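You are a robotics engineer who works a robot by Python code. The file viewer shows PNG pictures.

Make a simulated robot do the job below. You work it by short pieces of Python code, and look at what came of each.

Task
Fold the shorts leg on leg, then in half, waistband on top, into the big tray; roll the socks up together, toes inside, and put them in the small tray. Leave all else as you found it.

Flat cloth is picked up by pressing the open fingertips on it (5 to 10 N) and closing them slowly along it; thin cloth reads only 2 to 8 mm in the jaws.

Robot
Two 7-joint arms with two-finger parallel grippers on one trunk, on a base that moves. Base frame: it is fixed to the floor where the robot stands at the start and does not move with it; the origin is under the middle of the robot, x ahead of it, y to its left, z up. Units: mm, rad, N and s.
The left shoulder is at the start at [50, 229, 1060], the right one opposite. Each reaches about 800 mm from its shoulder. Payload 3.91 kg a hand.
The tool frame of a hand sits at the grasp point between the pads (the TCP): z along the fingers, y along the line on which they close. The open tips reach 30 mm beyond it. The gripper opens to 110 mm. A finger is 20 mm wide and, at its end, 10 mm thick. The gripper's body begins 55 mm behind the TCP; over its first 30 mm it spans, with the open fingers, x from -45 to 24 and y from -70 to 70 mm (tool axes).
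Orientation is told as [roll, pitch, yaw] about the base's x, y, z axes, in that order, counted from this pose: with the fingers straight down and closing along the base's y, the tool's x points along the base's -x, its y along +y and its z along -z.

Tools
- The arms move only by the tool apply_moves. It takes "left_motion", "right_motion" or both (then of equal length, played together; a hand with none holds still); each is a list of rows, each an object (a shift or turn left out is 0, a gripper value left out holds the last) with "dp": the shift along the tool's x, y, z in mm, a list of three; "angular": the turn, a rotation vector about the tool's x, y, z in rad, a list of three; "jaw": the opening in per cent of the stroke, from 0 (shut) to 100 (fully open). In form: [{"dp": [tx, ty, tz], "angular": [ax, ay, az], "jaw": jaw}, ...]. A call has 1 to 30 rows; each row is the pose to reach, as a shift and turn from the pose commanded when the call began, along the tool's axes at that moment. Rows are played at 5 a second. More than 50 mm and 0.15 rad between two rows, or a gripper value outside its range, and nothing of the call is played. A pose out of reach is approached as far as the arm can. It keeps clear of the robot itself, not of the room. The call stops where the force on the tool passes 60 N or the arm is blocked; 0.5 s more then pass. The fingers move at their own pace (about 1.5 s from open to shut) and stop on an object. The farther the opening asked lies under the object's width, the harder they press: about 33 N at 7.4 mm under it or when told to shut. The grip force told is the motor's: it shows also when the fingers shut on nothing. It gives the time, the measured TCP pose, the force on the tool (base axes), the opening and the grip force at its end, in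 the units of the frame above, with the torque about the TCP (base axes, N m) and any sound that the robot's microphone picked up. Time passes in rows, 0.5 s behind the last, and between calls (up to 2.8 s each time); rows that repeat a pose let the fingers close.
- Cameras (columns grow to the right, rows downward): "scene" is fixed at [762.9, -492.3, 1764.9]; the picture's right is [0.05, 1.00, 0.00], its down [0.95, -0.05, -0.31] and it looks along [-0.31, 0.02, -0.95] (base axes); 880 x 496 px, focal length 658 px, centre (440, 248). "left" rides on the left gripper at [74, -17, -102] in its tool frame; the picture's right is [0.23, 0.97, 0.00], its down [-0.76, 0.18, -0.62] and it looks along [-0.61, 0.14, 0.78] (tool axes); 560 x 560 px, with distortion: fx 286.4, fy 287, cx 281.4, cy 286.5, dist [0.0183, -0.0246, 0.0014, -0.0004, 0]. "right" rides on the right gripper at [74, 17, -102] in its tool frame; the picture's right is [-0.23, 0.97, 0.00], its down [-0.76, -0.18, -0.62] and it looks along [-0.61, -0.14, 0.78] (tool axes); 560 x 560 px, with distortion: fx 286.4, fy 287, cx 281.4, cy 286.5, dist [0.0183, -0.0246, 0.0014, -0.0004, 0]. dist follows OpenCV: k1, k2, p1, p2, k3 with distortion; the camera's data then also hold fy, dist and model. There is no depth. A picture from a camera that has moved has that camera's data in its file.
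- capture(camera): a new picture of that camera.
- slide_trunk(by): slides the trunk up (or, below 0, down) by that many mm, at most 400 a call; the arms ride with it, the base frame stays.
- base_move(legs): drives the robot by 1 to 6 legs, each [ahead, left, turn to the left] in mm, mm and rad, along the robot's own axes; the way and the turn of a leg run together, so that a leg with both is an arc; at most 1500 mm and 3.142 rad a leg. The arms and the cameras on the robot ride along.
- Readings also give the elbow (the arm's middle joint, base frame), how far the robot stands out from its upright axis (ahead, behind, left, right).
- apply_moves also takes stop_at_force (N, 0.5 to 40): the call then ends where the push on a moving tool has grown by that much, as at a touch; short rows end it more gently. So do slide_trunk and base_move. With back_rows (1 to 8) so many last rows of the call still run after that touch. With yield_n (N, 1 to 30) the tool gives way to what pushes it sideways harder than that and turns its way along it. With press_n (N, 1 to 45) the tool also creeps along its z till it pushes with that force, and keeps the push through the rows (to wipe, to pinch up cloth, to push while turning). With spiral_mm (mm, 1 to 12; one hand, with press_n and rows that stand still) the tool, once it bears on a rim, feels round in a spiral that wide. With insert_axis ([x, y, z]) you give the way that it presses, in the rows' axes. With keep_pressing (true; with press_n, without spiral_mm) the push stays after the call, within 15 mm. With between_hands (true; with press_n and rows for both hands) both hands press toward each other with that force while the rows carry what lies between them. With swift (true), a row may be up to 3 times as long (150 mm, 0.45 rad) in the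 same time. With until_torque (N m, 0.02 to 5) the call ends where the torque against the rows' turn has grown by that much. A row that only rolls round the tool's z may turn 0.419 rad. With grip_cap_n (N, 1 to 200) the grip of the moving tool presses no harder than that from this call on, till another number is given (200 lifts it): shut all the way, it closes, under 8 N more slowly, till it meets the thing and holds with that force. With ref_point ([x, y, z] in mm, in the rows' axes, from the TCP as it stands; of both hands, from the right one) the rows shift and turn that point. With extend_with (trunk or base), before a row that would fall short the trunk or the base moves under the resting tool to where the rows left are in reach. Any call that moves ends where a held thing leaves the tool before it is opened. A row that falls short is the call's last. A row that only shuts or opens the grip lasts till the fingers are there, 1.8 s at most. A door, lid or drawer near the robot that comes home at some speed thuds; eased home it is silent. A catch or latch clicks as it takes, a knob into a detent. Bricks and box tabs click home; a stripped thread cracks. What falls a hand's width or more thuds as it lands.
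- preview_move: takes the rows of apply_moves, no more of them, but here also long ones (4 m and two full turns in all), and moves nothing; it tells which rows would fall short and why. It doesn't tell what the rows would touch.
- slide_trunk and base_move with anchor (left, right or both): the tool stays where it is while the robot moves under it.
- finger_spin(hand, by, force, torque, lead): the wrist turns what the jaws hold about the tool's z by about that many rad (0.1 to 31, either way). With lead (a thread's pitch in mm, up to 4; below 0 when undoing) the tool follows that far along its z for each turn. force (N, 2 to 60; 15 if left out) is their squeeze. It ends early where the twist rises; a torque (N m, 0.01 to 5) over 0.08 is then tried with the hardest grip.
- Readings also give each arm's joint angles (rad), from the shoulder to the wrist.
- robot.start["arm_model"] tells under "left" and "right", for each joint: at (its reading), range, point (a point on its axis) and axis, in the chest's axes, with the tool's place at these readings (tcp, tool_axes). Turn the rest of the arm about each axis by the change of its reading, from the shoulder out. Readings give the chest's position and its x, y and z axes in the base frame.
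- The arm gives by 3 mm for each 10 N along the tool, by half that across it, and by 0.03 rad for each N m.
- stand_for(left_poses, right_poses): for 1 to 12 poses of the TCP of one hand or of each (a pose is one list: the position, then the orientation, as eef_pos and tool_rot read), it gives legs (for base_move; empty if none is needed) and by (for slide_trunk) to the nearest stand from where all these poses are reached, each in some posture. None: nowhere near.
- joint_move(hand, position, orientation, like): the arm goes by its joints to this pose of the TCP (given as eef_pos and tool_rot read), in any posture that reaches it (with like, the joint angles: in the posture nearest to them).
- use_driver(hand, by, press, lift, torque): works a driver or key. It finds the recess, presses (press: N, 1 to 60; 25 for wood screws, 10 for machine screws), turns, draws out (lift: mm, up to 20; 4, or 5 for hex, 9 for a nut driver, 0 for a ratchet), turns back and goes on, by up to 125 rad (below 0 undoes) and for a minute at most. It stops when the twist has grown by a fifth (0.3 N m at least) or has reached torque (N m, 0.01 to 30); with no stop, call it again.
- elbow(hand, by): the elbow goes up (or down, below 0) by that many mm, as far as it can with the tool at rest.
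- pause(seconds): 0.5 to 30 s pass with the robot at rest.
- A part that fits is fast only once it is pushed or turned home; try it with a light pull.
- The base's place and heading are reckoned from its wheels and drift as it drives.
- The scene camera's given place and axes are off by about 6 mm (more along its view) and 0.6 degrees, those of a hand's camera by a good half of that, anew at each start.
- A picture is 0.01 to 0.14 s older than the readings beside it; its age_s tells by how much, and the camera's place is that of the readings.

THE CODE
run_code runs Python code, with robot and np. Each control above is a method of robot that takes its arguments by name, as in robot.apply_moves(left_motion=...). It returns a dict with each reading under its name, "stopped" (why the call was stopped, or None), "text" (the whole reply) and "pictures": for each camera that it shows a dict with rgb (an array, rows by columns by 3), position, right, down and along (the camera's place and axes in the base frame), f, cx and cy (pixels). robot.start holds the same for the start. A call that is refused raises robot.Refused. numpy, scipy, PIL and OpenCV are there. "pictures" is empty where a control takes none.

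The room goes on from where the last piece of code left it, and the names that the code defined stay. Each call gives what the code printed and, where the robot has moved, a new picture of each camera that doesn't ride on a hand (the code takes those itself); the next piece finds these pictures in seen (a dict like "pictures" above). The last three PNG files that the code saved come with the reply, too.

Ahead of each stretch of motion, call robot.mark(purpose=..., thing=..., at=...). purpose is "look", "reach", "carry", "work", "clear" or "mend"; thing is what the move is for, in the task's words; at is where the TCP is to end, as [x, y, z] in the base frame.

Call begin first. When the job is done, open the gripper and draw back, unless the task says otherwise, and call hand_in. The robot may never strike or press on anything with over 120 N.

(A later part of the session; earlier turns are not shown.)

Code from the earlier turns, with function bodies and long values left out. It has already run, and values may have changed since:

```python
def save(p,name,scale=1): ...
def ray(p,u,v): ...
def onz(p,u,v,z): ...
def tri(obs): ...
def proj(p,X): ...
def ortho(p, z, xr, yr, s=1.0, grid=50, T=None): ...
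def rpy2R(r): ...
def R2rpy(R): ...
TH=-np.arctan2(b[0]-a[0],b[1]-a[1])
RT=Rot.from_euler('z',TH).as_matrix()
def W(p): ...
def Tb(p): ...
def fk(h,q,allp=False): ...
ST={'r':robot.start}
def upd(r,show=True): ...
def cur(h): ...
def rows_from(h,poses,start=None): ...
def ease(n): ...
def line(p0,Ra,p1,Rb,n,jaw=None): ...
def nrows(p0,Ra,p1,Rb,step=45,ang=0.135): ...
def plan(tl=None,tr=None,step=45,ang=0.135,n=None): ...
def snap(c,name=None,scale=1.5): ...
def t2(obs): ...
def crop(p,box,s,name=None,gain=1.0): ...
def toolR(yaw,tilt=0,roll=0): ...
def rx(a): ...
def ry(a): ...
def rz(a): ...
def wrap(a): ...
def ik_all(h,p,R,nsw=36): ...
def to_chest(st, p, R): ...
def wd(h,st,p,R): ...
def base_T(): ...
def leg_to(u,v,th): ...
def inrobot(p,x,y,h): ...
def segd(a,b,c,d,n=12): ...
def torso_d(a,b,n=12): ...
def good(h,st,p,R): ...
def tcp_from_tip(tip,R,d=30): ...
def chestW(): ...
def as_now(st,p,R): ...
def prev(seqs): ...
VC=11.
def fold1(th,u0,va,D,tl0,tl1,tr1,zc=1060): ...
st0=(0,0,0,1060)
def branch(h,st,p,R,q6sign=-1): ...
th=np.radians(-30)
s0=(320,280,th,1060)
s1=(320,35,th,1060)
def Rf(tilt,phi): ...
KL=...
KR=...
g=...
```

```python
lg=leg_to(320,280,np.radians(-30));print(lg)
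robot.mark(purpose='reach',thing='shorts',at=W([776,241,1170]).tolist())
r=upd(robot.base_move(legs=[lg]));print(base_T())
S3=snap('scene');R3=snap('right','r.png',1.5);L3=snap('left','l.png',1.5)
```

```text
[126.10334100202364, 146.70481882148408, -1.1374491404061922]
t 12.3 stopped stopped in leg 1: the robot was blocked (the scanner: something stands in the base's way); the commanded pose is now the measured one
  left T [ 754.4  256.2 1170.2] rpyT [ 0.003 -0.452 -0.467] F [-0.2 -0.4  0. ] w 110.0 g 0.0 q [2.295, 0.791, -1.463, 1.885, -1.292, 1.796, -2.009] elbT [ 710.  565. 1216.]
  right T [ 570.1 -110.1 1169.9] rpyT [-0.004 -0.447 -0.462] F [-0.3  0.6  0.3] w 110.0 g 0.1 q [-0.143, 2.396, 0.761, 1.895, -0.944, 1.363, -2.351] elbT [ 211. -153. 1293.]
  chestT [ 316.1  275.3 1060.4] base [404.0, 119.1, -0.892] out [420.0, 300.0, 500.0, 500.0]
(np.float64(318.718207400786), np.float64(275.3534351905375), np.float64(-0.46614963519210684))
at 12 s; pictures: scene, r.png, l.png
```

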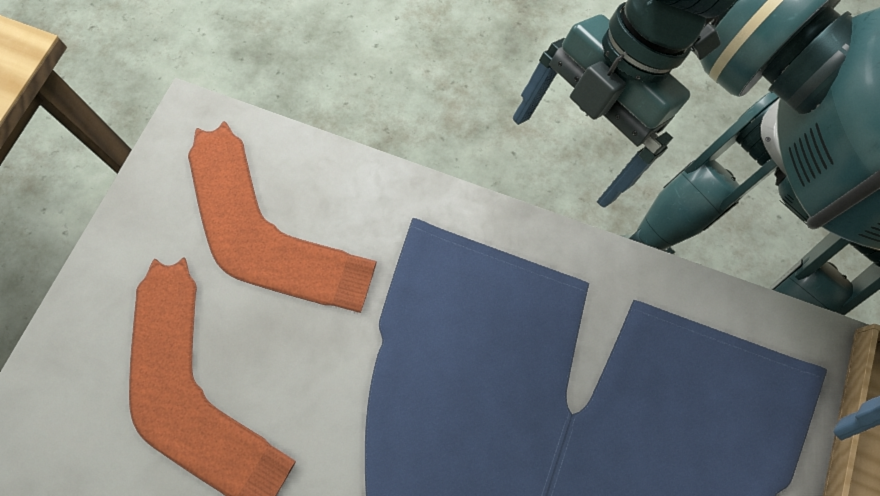

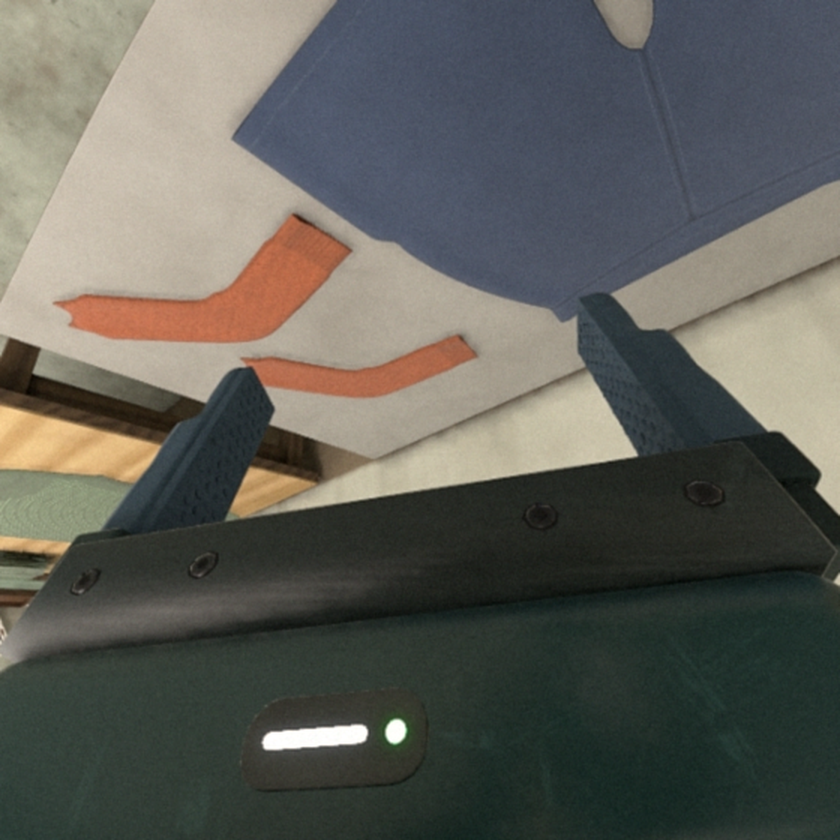

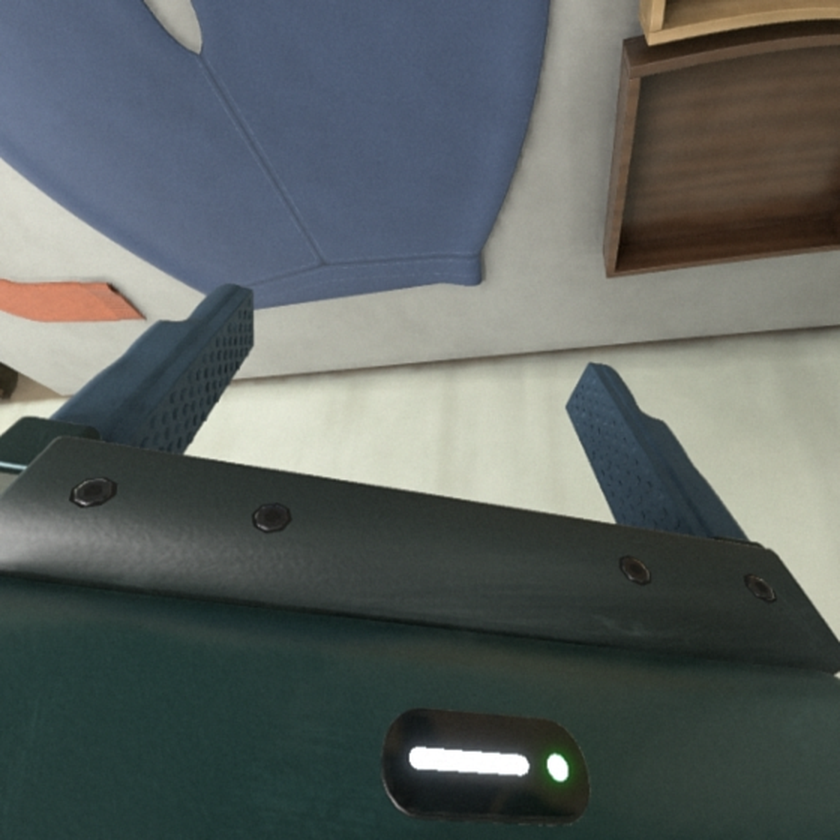

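```python
print(r['text'][:600])
for px in[(815,229),(845,238),(778,180),(780,120),(879,235)]:
    print(px,[Tb(onz(S3,*px,z)).round().tolist() for z in(800,850,900,1000)])
ortho(L3,803,(700,1250),(-500,600),1.4,50,T=W).save('o1.png')
ortho(R3,803,(450,1250),(-850,250),1.4,50,T=W).save('o2.png')
crop(S3,(640,60,880,400),4,'a.png',1.5)
```

```text
t: 12.3
left_eef_pos: [792.9, -78.3, 1170.2]
left_tool_rot: [0.003, -0.452, -0.893]
left_ft_force: [-0.4, -0.3, 0.0]
left_wrist_torque: [0.05, -0.01, 0.04]
left_gripper_width: 110.0
left_grip_force: 0.0
left_joint angles: [2.295, 0.791, -1.463, 1.885, -1.292, 1.796, -2.009]
left_elbow: [880.1, 221.0, 1216.0]
right_eef_pos: [473.7, -335.8, 1169.9]
right_tool_rot: [-0.004, -0.447, -0.888]
right_ft_force: [0.0, 0.7, 0.3]
right_wrist_torque: [-0.08, 0.01, -0.03]
right_gripper_width: 110.0
right_grip_force: 0.1
right_joint angles: [-0.143, 2.396, 0.761, 1.895, -0.944, 1.363, -2.351]
right_elbow: [1
(815, 229) [[360.0, 284.0, 800.0], [388.0, 263.0, 850.0], [416.0, 241.0, 900.0], [471.0, 198.0, 1000.0]]
(845, 238) [[358.0, 330.0, 800.0], [386.0, 306.0, 850.0], [414.0, 282.0, 900.0], [470.0, 234.0, 1000.0]]
(778, 180) [[299.0, 212.0, 800.0], [330.0, 195.0, 850.0], [361.0, 177.0, 900.0], [423.0, 141.0, 1000.0]]
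(780, 120) [[190.0, 192.0, 800.0], [227.0, 175.0, 850.0], [264.0, 159.0, 900.0], [337.0, 125.0, 1000.0]]
(879, 235) [[334.0, 379.0, 800.0], [363.0, 352.0, 850.0], [392.0, 326.0, 900.0], [451.0, 273.0, 1000.0]]
at 12 s; pictures: o1.png, o2.png, a.png
```

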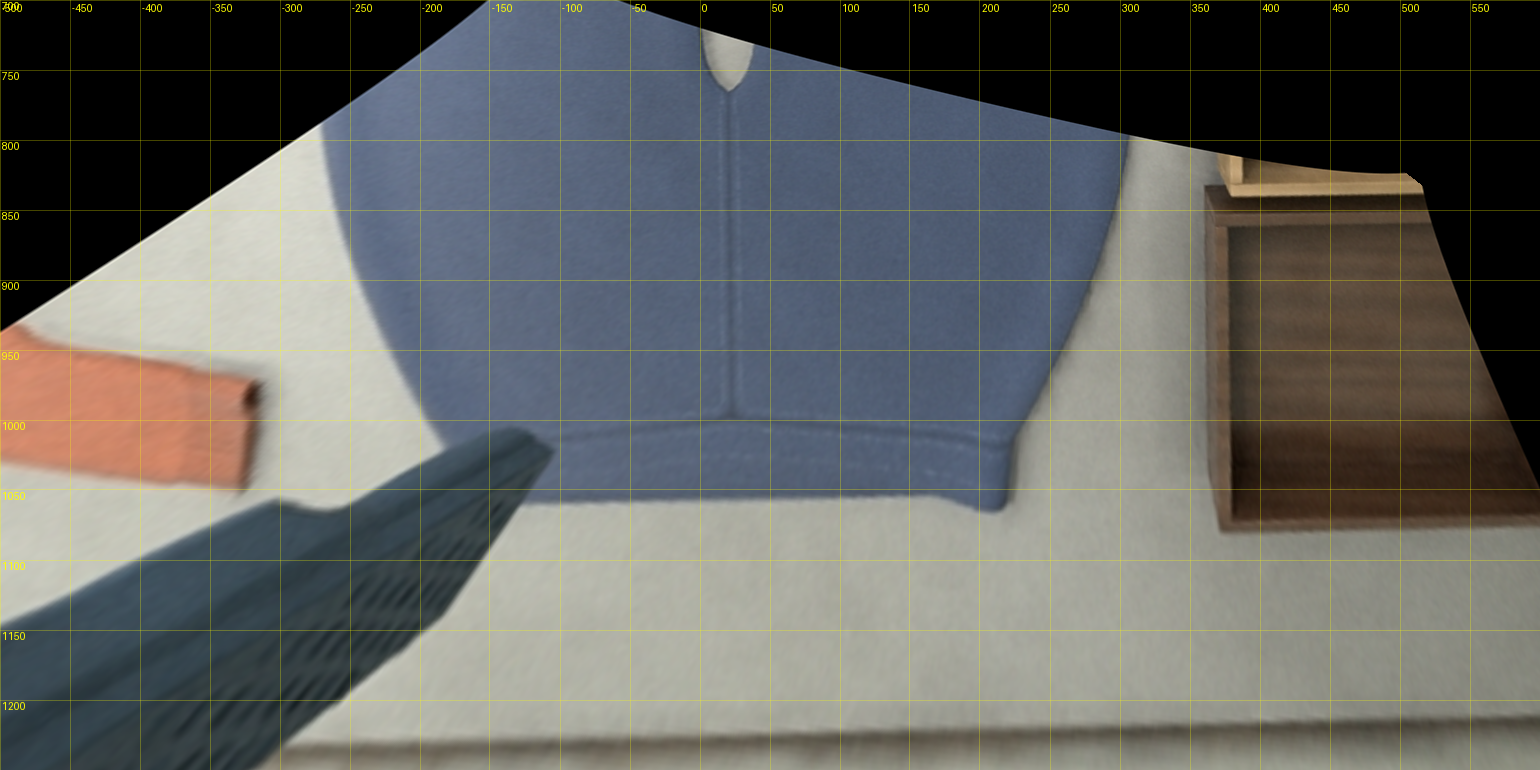

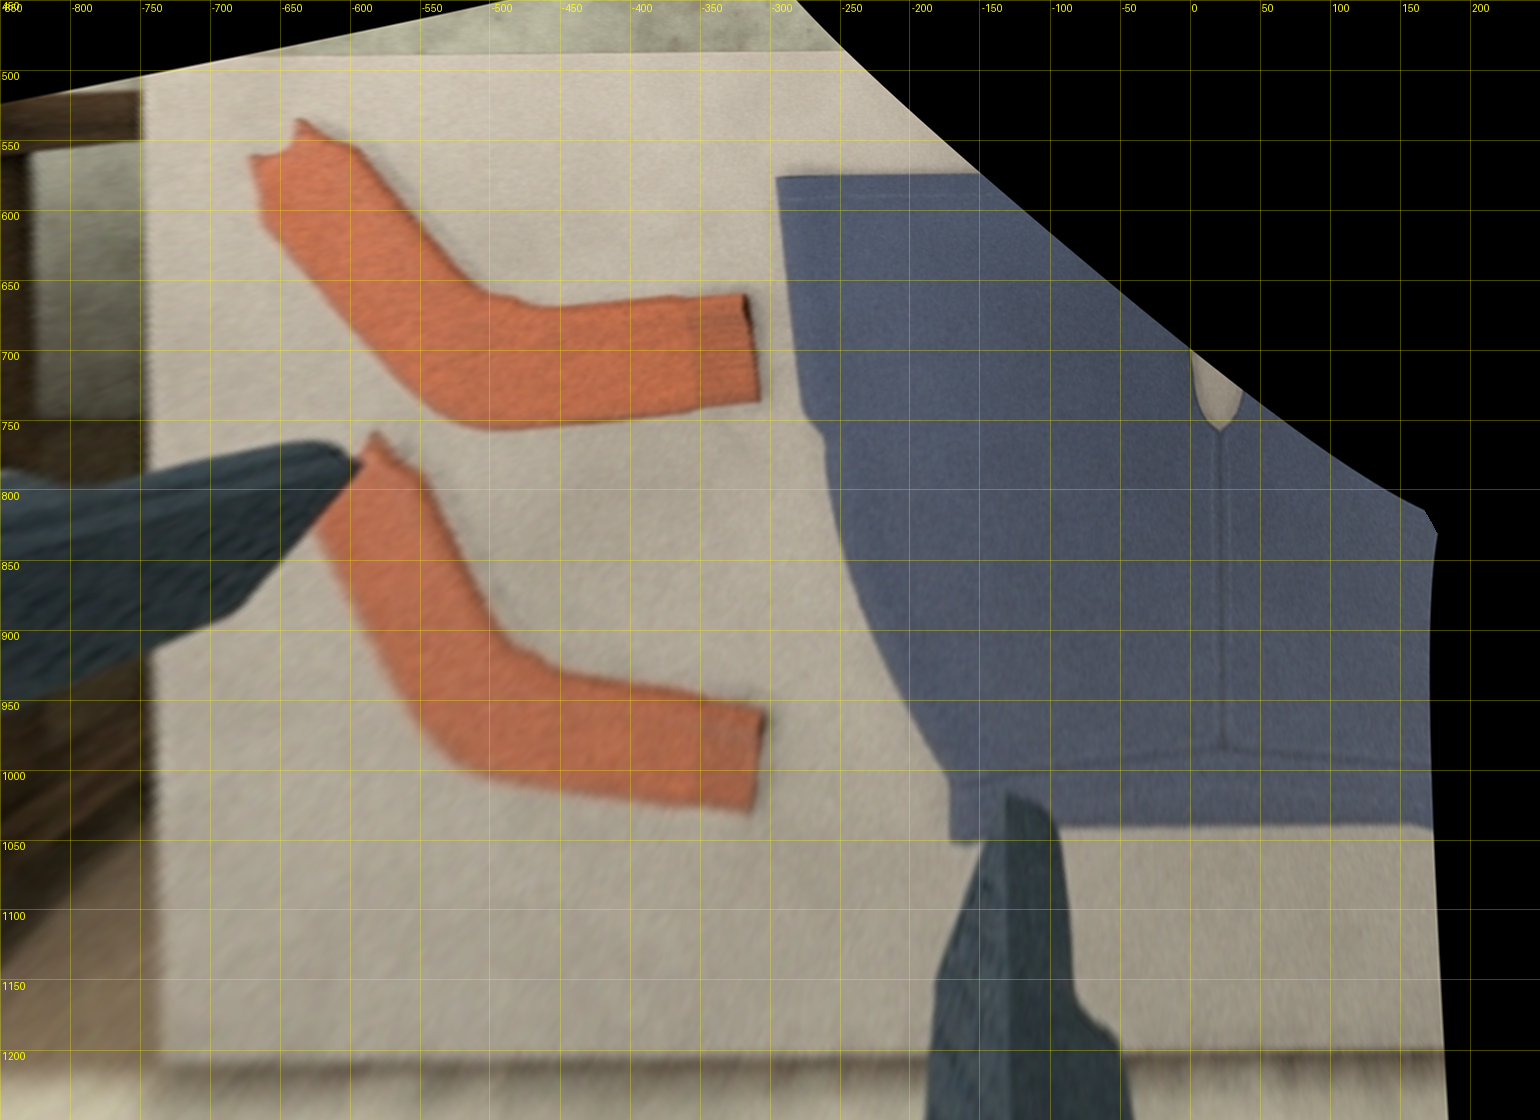

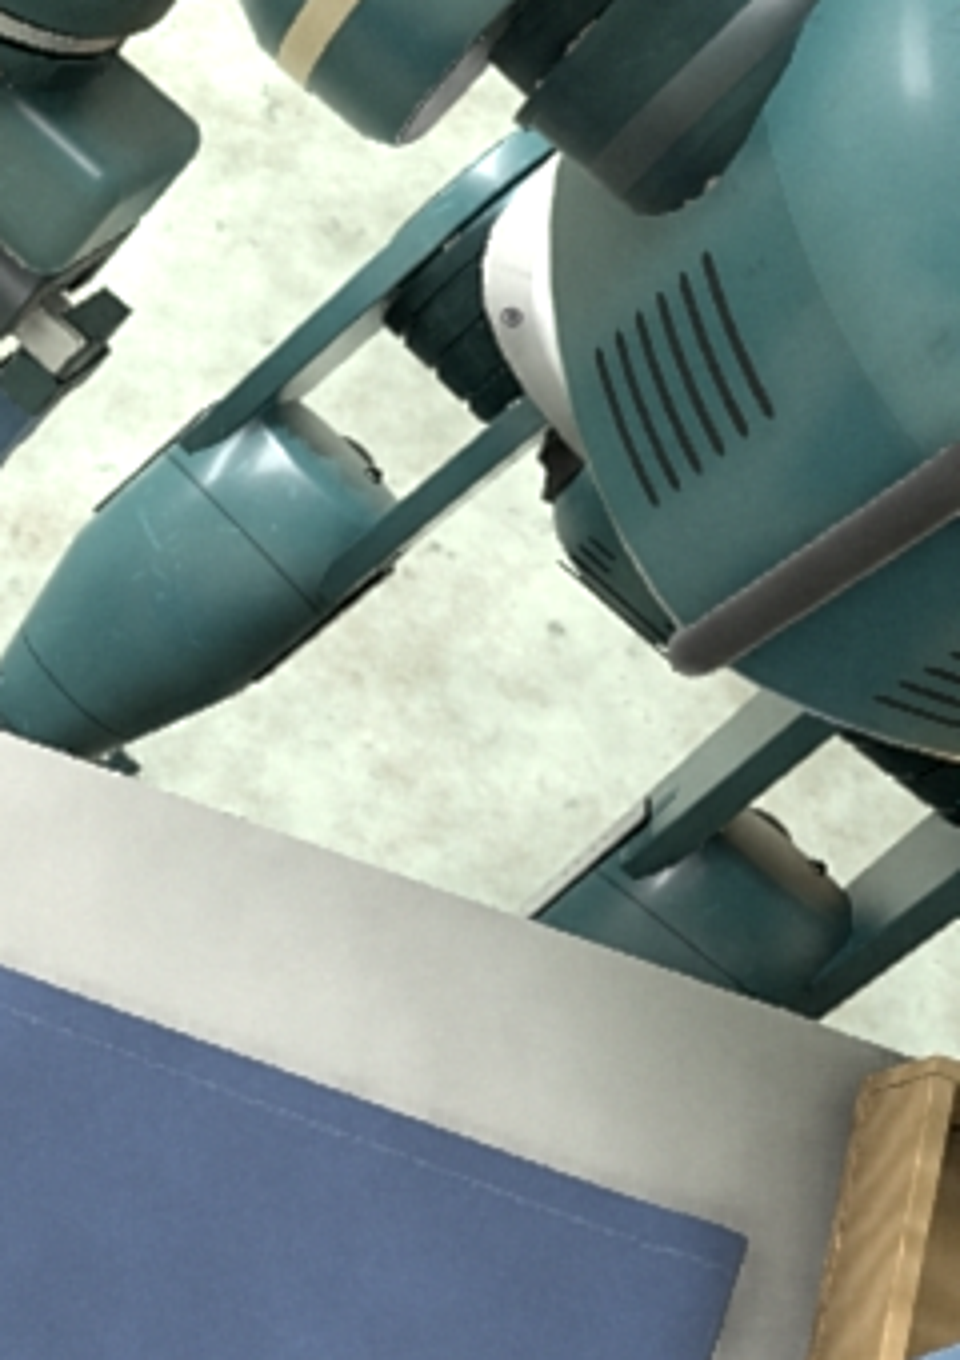

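```python
def stance():
    c,A=chestW();cT=Tb(c);return (cT[0],cT[1],np.arctan2(A[1,0],A[0,0])-TH,c[2])
def curT(h):
    p,R=cur(h);return Tb(p),RT.T@R
def jmove(h,pT,RT_,like):
    return upd(robot.joint_move(hand=h,position=W(pT).tolist(),orientation=R2rpy(RT@RT_).tolist(),like=[float(x) for x in like]))
st=stance();print(st)
Rl=Rf(0.5,0);pl=tcp_from_tip([1010,185,900],Rl)
g=branch('left',st,pl,Rl);print(g[0][:3])
Rr0=Rf(0,0);pr=tcp_from_tip([595,298,900],Rr0)
g2=branch('right',st,pr,Rr0);print(g2[0][:3])
robot.mark(purpose='reach',thing='shorts, waistband corner',at=W(pl).tolist())
try: r=jmove('left',pl,Rl,g[0][1])
except robot.Refused as e: print('refused',e)
L4=snap('left','l.png',2)
```

```text
(np.float64(316.1194613796929), np.float64(275.2726941362199), np.float64(-0.46531672510615396), np.float64(1060.4))
(np.float64(131.7700137709899), array([ 1.80019898,  0.50049547, -1.86268095,  1.24213639,  1.34391556,
       -1.28924169,  1.25754414]), array([325.11096557, 360.9519691 ,  58.33210454]))
(np.float64(34.02359389507944), array([ 1.86851146, -0.23131203, -1.56600643,  1.74144167,  1.8466776 ,
       -1.46032591,  1.49278505]), array([ 334.05821632, -138.46390429,   87.2590684 ]))
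t 17.1 stopped None
  left T [995.5 185.  926.4] rpyT [ 0.003 -0.501 -0.005] F [-0.3 -0.5 -0.1] w 110.0 g 0.1 q [1.754, 0.51, -1.778, 1.241, 1.288, -1.333, 1.241] elbT [ 770.  454. 1107.]
  right T [ 570.1 -110.  1170. ] rpyT [-0.004 -0.447 -0.462] F [-0.2  0.6  0. ] w 110.0 g 0.1 q [-0.143, 2.398, 0.761, 1.894, -0.944, 1.365, -2.353] elbT [ 212. -152. 1292.]
  chestT [ 316.   275.3 1059.5] base [404.0, 119.1, -0.892] out [700.0, 300.0, 430.0, 500.0]
at 17 s; pictures: scene, l.png
```

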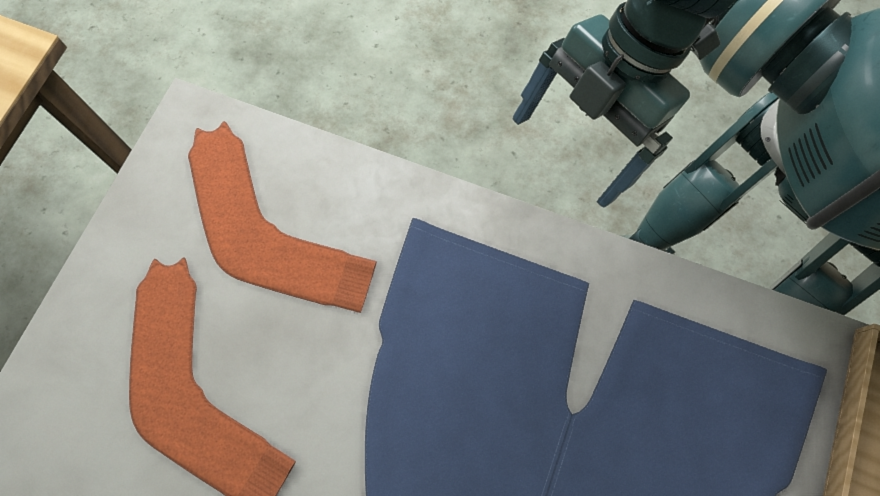

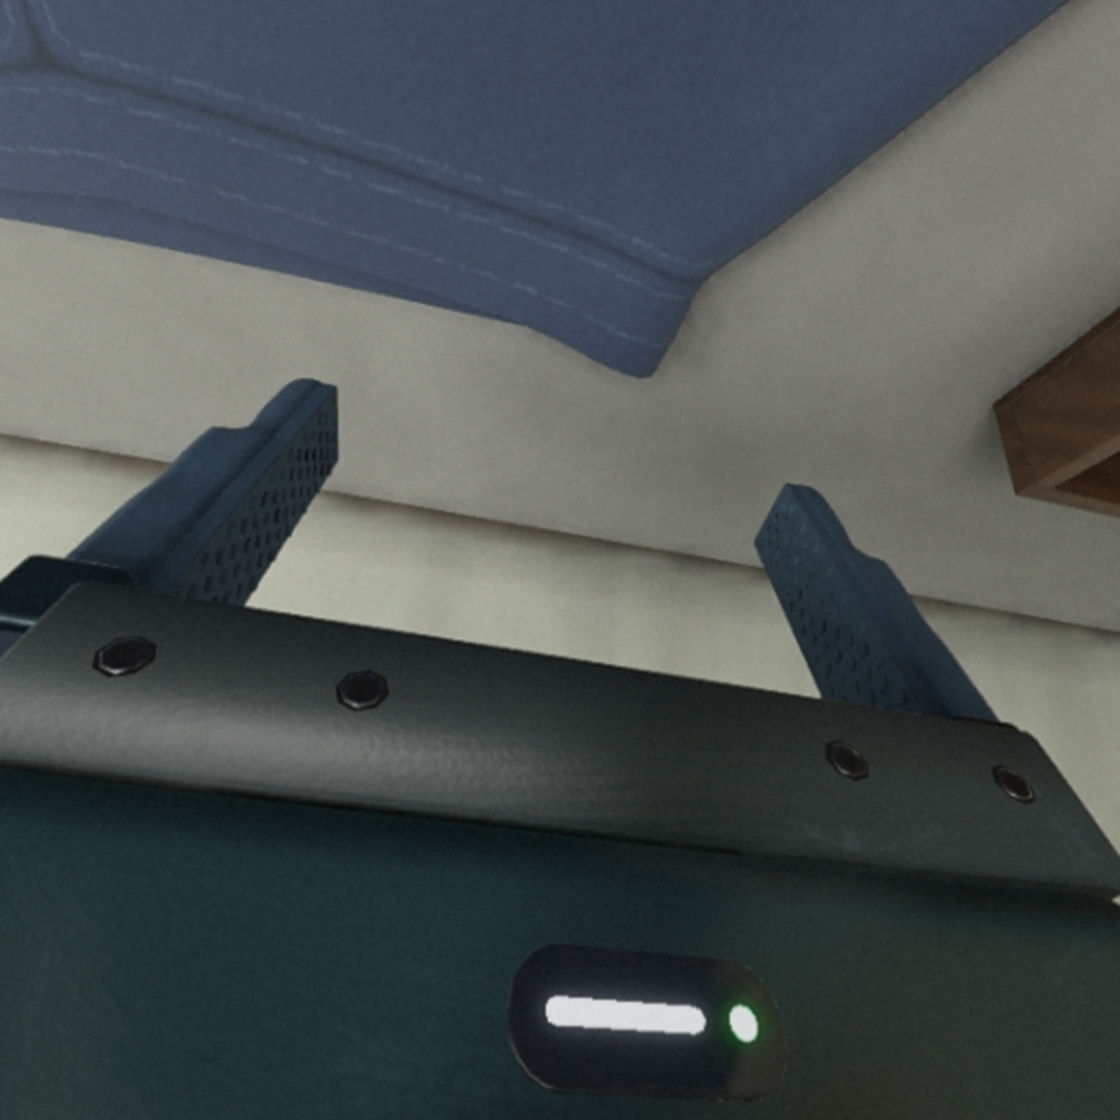

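```python
print('corner',t2([(L4,648/2,377/2),(L3,478/1.5,285/1.5)]),'seamcorner',t2([(L4,706/2,277/2),(L3,483/1.5,251/1.5)]),'centre',t2([(L4,38/2,66/2),(L3,325/1.5,264/1.5)]))
print('tray corner',t2([(L4,1016/2,493/2),(L3,609/1.5,277/1.5)]),t2([(L4,994/2,406/2),(L3,603/1.5,243/1.5)]))
robot.mark(purpose='reach',thing='shorts, hem corner',at=W(pr).tolist())
try: r=jmove('right',pr,Rr0,g2[0][1])
except robot.Refused as e: print('refused',e)
R4=snap('right','r.png',2)
ortho(L4,804,(930,1130),(-20,380),3,20,T=W).save('o1.png')
```

```text
corner (array([1046.6,  217.4,  822.5]), [0.5, 0.5]) seamcorner (array([1016. ,  227.2,  800.6]), [0.4, 0.4]) centre (array([990.7,  29.7, 813.2]), [0.9, 0.9])
tray corner (array([1039.4,  366.9,  843.3]), [0.3, 0.3]) (array([1034.2,  363.7,  800.6]), [4.3, 4.3])
refused it found no way there; nothing moved
at 17 s; pictures: scene, r.png, o1.png
```

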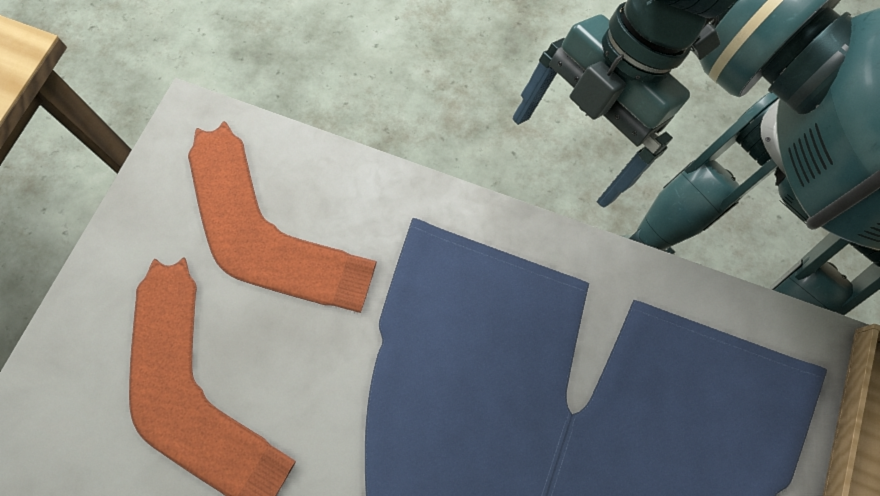

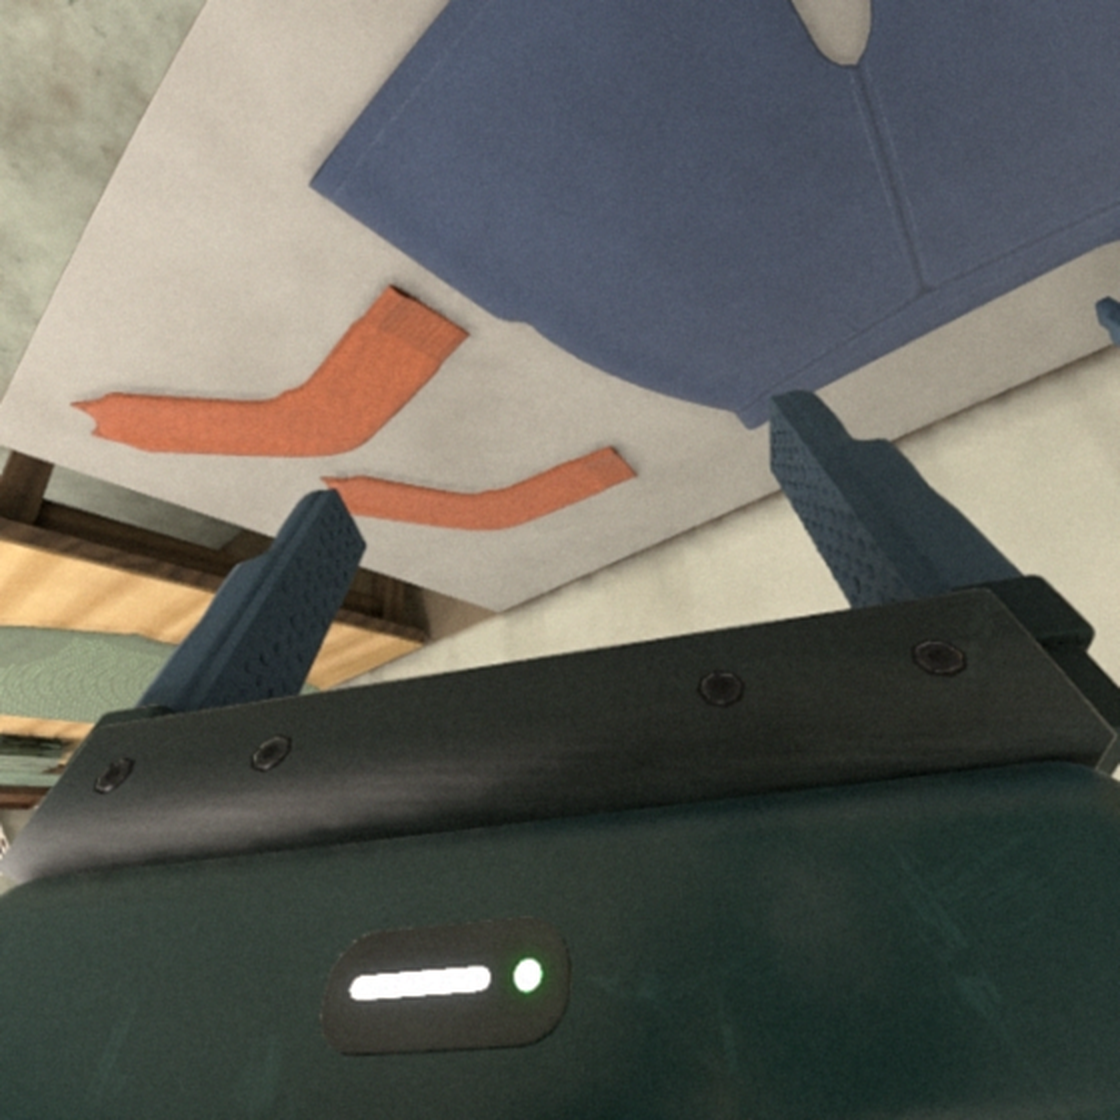

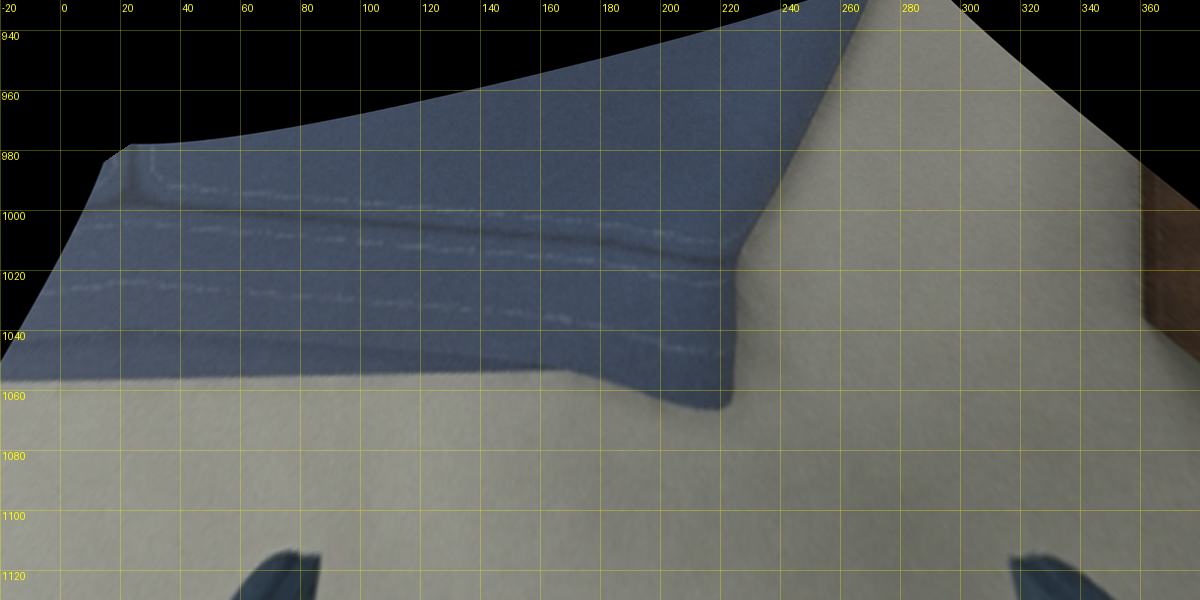

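```python
st=stance();q0=np.array(ST['r']['right_joint angles'])
def jpath(h,qa,qb,n=25):
    Pp=np.array([fk(h,qa+(qb-qa)*s)[0] for s in np.linspace(0,1,n)]);a,b=Pp[0],Pp[-1];d=b-a
    t=np.clip((Pp-a)@d/(d@d+1e-9),0,1);dev=np.linalg.norm(Pp-a-t[:,None]*d,axis=1).max()
    return round(dev),round(min(a[2],b[2])-Pp[:,2].min())
for tip,tl in[([595,298,900],0),([610,200,960],0),([620,100,1000],0),([620,100,1000],0.4),([620,0,1050],0.4),([600,-50,1100],0.5),([650,-50,1100],0.9)]:
    R=Rf(tl,0);p=tcp_from_tip(tip,R)
    for sg in(-1,1):
        g=[s for s in branch('right',st,p,R,sg) if s[0]>20]
        if g:
            res=sorted([(jpath('right',q0,s[1]),s[1].round(2).tolist()) for s in g],key=lambda x:x[0][0]+2*max(0,x[0][1]-30))
            print(tip,tl,sg,res[0])
```

```text
[595, 298, 900] 0 -1 ((246, 0), [1.87, -0.23, -1.56, 1.74, 1.85, -1.46, 1.49])
[595, 298, 900] 0 1 ((144, 0), [2.27, -0.28, -1.81, 1.74, -0.9, 1.1, -1.84])
[610, 200, 960] 0 -1 ((206, 0), [2.06, 0.08, -1.6, 1.84, 2.05, -1.45, 1.26])
[610, 200, 960] 0 1 ((125, 0), [2.65, -0.1, -2.1, 1.84, -0.45, 1.01, -2.36])
[620, 100, 1000] 0 -1 ((198, 0), [2.65, 0.16, -2.22, 1.85, 2.62, -1.15, 0.6])
[620, 100, 1000] 0 1 ((129, 3), [2.8, 0.02, -2.39, 1.85, -0.27, 1.07, -2.76])
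[620, 100, 1000] 0.4 -1 ((169, 0), [2.33, 0.48, -1.75, 2.19, 1.85, -1.2, 1.22])
[620, 100, 1000] 0.4 1 ((127, 0), [2.78, 0.3, -2.19, 2.19, -0.92, 0.78, -2.17])
[620, 0, 1050] 0.4 -1 ((181, 0), [2.83, 0.58, -2.31, 2.09, 2.26, -0.99, 0.62])
[620, 0, 1050] 0.4 1 ((148, 2), [2.83, 0.58, -2.31, 2.09, -0.88, 0.99, -2.53])
[600, -50, 1100] 0.5 -1 ((228, 0), [2.77, 0.87, -2.12, 2.07, 2.12, -1.23, 0.58])
[600, -50, 1100] 0.5 1 ((169, 6), [2.77, 0.87, -2.12, 2.07, -1.02, 1.23, -2.56])
[650, -50, 1100] 0.9 -1 ((165, 0), [2.78, 0.95, -2.23, 2.25, 1.67, -0.83, 0.85])
[650, -50, 1100] 0.9 1 ((169, 29), [1.57, 0.92, -0.84, 2.25, -1.79, 1.54, -2.33])
at 17 s; pictures: none, as the robot has not moved
```

```python
R=Rf(0.35,0);p=tcp_from_tip([630,170,980],R)
g=[s for s in branch('right',st,p,R,-1) if s[0]>20]
res=sorted([(jpath('right',q0,s[1]),s[1].round(2).tolist()) for s in g],key=lambda x:x[0][0]);print(res[:3])
robot.mark(purpose='reach',thing='shorts, hem corner',at=W(pr).tolist())
try: r=jmove('right',p,R,res[0][1])
except robot.Refused as e: print('refused',e)
R4=snap('right','r.png',2)
def planT(tl=None,tr=None,**k):
    f=lambda t:None if t is None else (W(t[0]),RT@t[1],*t[2:])
    return plan(f(tl),f(tr),**k)
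m=planT(tr=(pr,Rr0,42));print(robot.preview_move(**m)['text'])
```

```text
[((179, 0), [2.11, 0.23, -1.56, 2.07, 1.75, -1.37, 1.4]), ((181, 0), [1.99, 0.23, -1.47, 2.07, 1.68, -1.48, 1.41]), ((186, 0), [1.88, 0.21, -1.38, 2.07, 1.62, -1.6, 1.42])]
refused it found no way there; nothing moved
right hand would fall short: row 6, 7, 8, 9, 10, 11, 12, 13, 14 (row 6: joint 2 at its end (1 is at the shoulder); short by 4.0 mm and 0.0 rad; another posture of the arm reaches the last pose; with extend_with the robot looks for a place from which the rows are in reach)
at 17 s; pictures: scene, r.png
```

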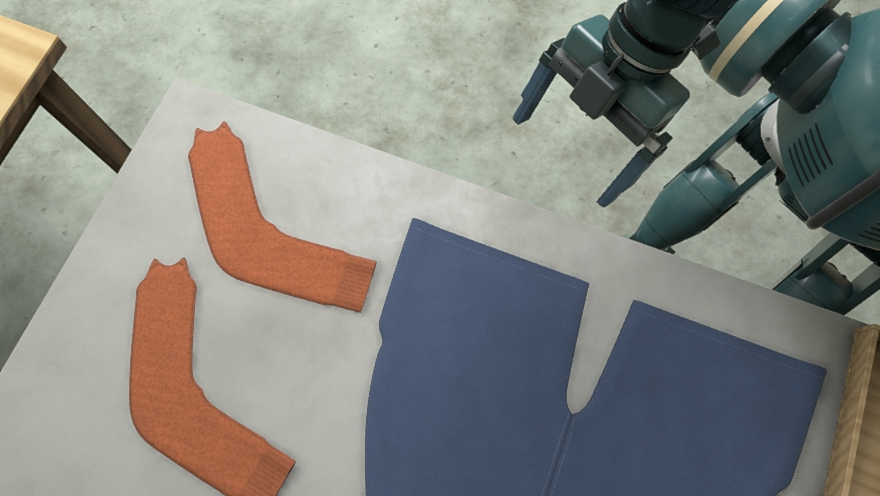

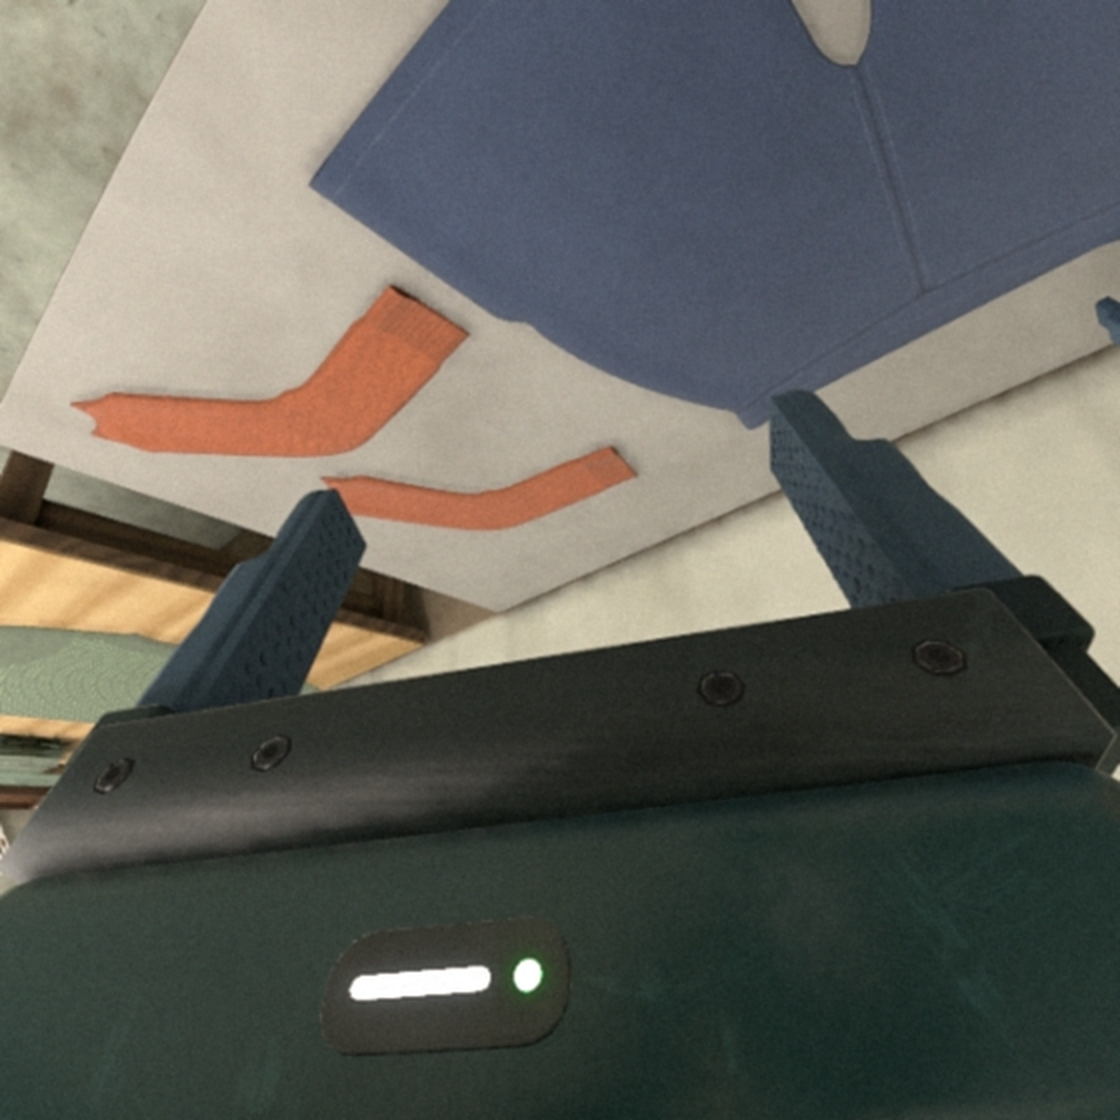

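```python
c_,A_=chestW()
def Tfromchest(p,R): return Tb(c_+A_@p),RT.T@A_@R
def jinfo(h,qa,qb,n=30):
    F=[fk(h,qa+(qb-qa)*s,True) for s in np.linspace(0,1,n)]
    Pp=np.array([f[0] for f in F]);a,b=Pp[0],Pp[-1];d=b-a
    t=np.clip((Pp-a)@d/(d@d+1e-9),0,1);dev=np.linalg.norm(Pp-a-t[:,None]*d,axis=1).max()
    dev2=np.linalg.norm(Pp-a-np.linspace(0,1,n)[:,None]*d,axis=1).max()
    tor=min(min(torso_d(f[2][3],f[2][5]),torso_d(f[2][5],f[0])) for f in F)
    return round(dev),round(dev2),round(min(a[2],b[2])-Pp[:,2].min()),round(tor),round(Pp[:,2].min()+1060)
print(jinfo('right',q0,np.array(res[0][1])))
out=[]
for x in(330,400,470):
  for y in(-200,-100,0):
    for z in(-80,0,80):
      for tl in(0.3,0.7,1.1):
        for yw in(0.47,):
          Rc=toolR(yw,tl)
          for q,e,w,mg in ik_all('right',np.array([x,y,z],float),Rc,24):
            if mg>0.2 and q[1]<1.3 and q[5]<0: out.append((jinfo('right',q0,q,14),(x,y,z,tl),q.round(2).tolist()))
out.sort(key=lambda o:o[0][1]+2*max(0,o[0][2]-20))
for o in out[:12]: print(o)
```

```text
(180, 328, 0, 160, 1010)
((92, 155, 0, 219, 1060), (470, -100, 0, 1.1), [2.49, 0.79, -2.25, 2.29, 0.85, -0.68, 1.53])
((143, 161, 0, 179, 1060), (470, 0, 0, 1.1), [2.66, 0.25, -2.36, 2.17, 0.74, -0.59, 2.1])
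((115, 169, 0, 208, 980), (470, 0, -80, 1.1), [2.3, 0.32, -2.27, 2.21, 0.49, -0.87, 2.09])
((102, 184, 0, 223, 1060), (470, -100, 0, 1.1), [2.18, 0.9, -1.9, 2.29, 0.91, -0.87, 1.31])
((130, 185, 0, 263, 1060), (470, -200, 0, 1.1), [2.05, 1.28, -1.75, 2.3, 1.14, -0.79, 0.82])
((128, 186, 0, 195, 1060), (470, 0, 0, 1.1), [2.47, 0.39, -2.17, 2.17, 0.83, -0.75, 1.84])
((137, 187, 0, 220, 1140), (470, -100, 80, 1.1), [2.65, 0.78, -2.18, 2.17, 1.3, -0.67, 1.2])
((105, 191, 0, 216, 980), (470, 0, -80, 1.1), [2.09, 0.45, -2.06, 2.21, 0.54, -0.98, 1.83])
((139, 195, 0, 263, 1060), (470, -200, 0, 1.1), [1.3, 1.22, -0.93, 2.3, 1.12, -1.01, 0.69])
((111, 199, 0, 247, 980), (470, -100, -80, 0.7), [2.32, 0.69, -2.19, 2.15, 1.35, -0.77, 1.11])
((123, 205, 0, 224, 1060), (470, -100, 0, 1.1), [1.79, 0.93, -1.47, 2.29, 0.91, -1.06, 1.13])
((138, 206, 0, 263, 980), (470, -200, -80, 0.7), [2.3, 1.07, -2.18, 2.18, 1.44, -0.85, 0.7])
at 17 s; pictures: none, as the robot has not moved
```

```python
robot.mark(purpose='reach',thing='shorts, hem corner',at=W(pr).tolist())
for (x,y,z,tl),q in [(out[3][1],out[3][2]),(out[0][1],out[0][2]),(out[4][1],out[4][2])]:
    pT,RT_=Tfromchest(np.array([x,y,z],float),toolR(0.47,tl));print(pT.round())
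    try:
        r=jmove('right',pT,RT_,q);break
    except robot.Refused as e: print('refused',e)
R4=snap('right','r.png',1.5)
m=planT(tr=(pr,Rr0,42));print(robot.preview_move(**m)['text'])
```

```text
[ 691.  -25. 1060.]
t 21.8 stopped None
  left T [995.5 184.9 926.6] rpyT [ 0.003 -0.501 -0.003] F [-0.1 -0.  -0.1] w 110.0 g 0.0 q [1.759, 0.51, -1.789, 1.241, 1.293, -1.326, 1.244] elbT [ 770.  454. 1109.]
  right T [ 690.5  -25.1 1059.5] rpyT [-0.002 -1.098  0.009] F [-1.   0.8  0. ] w 110.0 g 0.2 q [2.112, 0.916, -1.827, 2.297, 0.911, -0.904, 1.271] elbT [ 311. -241. 1161.]
  chestT [ 315.8  275.1 1060.6] base [404.0, 119.1, -0.892] out [700.0, 300.0, 430.0, 530.0]
every row is in reach
at 22 s; pictures: scene, r.png
```

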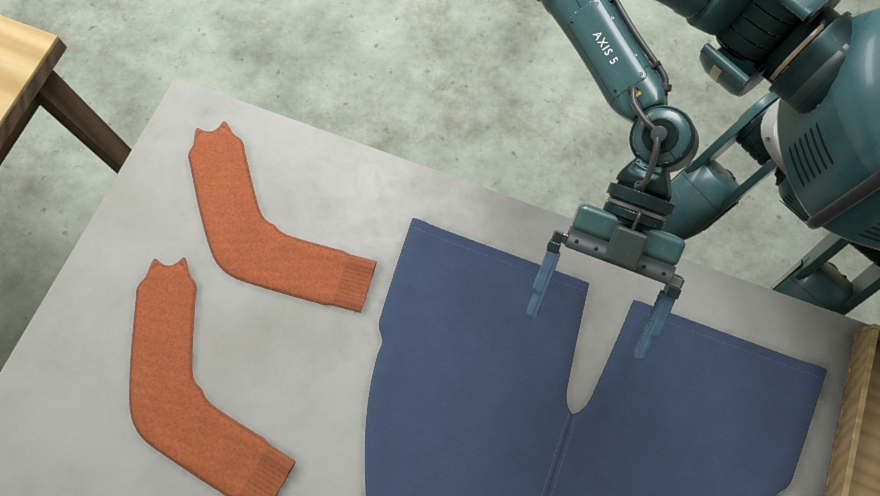

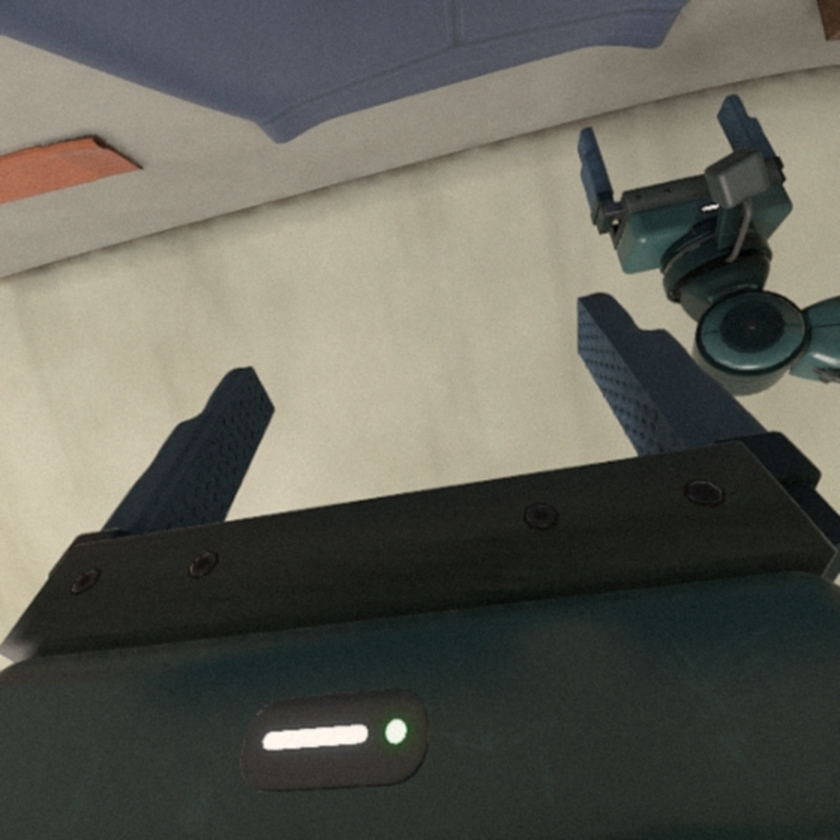

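```python
pl=tcp_from_tip([1025,190,850],Rl);pr=tcp_from_tip([595,298,875],Rr0)
m=planT(tl=(pl,Rl,42),tr=(pr,Rr0,42));t_=robot.preview_move(**m)['text'];print(t_)
if 'every row' in t_:
    robot.mark(purpose='reach',thing='shorts, left hem and waistband corners',at=W(pr).tolist())
    r=upd(robot.apply_moves(**m))
    R5=snap('right','r.png',2);L5=snap('left','l.png',2)
    ortho(R5,803,(520,760),(150,450),3,20,T=W).save('o1.png')
```

```text
every row is in reach
t 24.4 stopped None
  left T [1010.7  190.2  876.3] rpyT [ 0.003 -0.501 -0.003] F [-0.5 -0.2  0. ] w 45.7 g 0.0 q [1.667, 0.501, -1.806, 1.18, 1.244, -1.236, 1.236] elbT [ 773.  450. 1082.]
  right T [595.7 298.7 904.8] rpyT [-0.002 -0.005 -0.005] F [0.2 0.1 0.2] w 46.8 g 0.1 q [1.937, -0.251, -1.681, 1.751, 1.887, -1.319, 1.484] elbT [ 548.   10. 1164.]
  chestT [ 316.   275.3 1059.9] base [404.0, 119.1, -0.892] out [690.0, 300.0, 430.0, 300.0]
at 24 s; pictures: scene, r.png, l.png, o1.png
```

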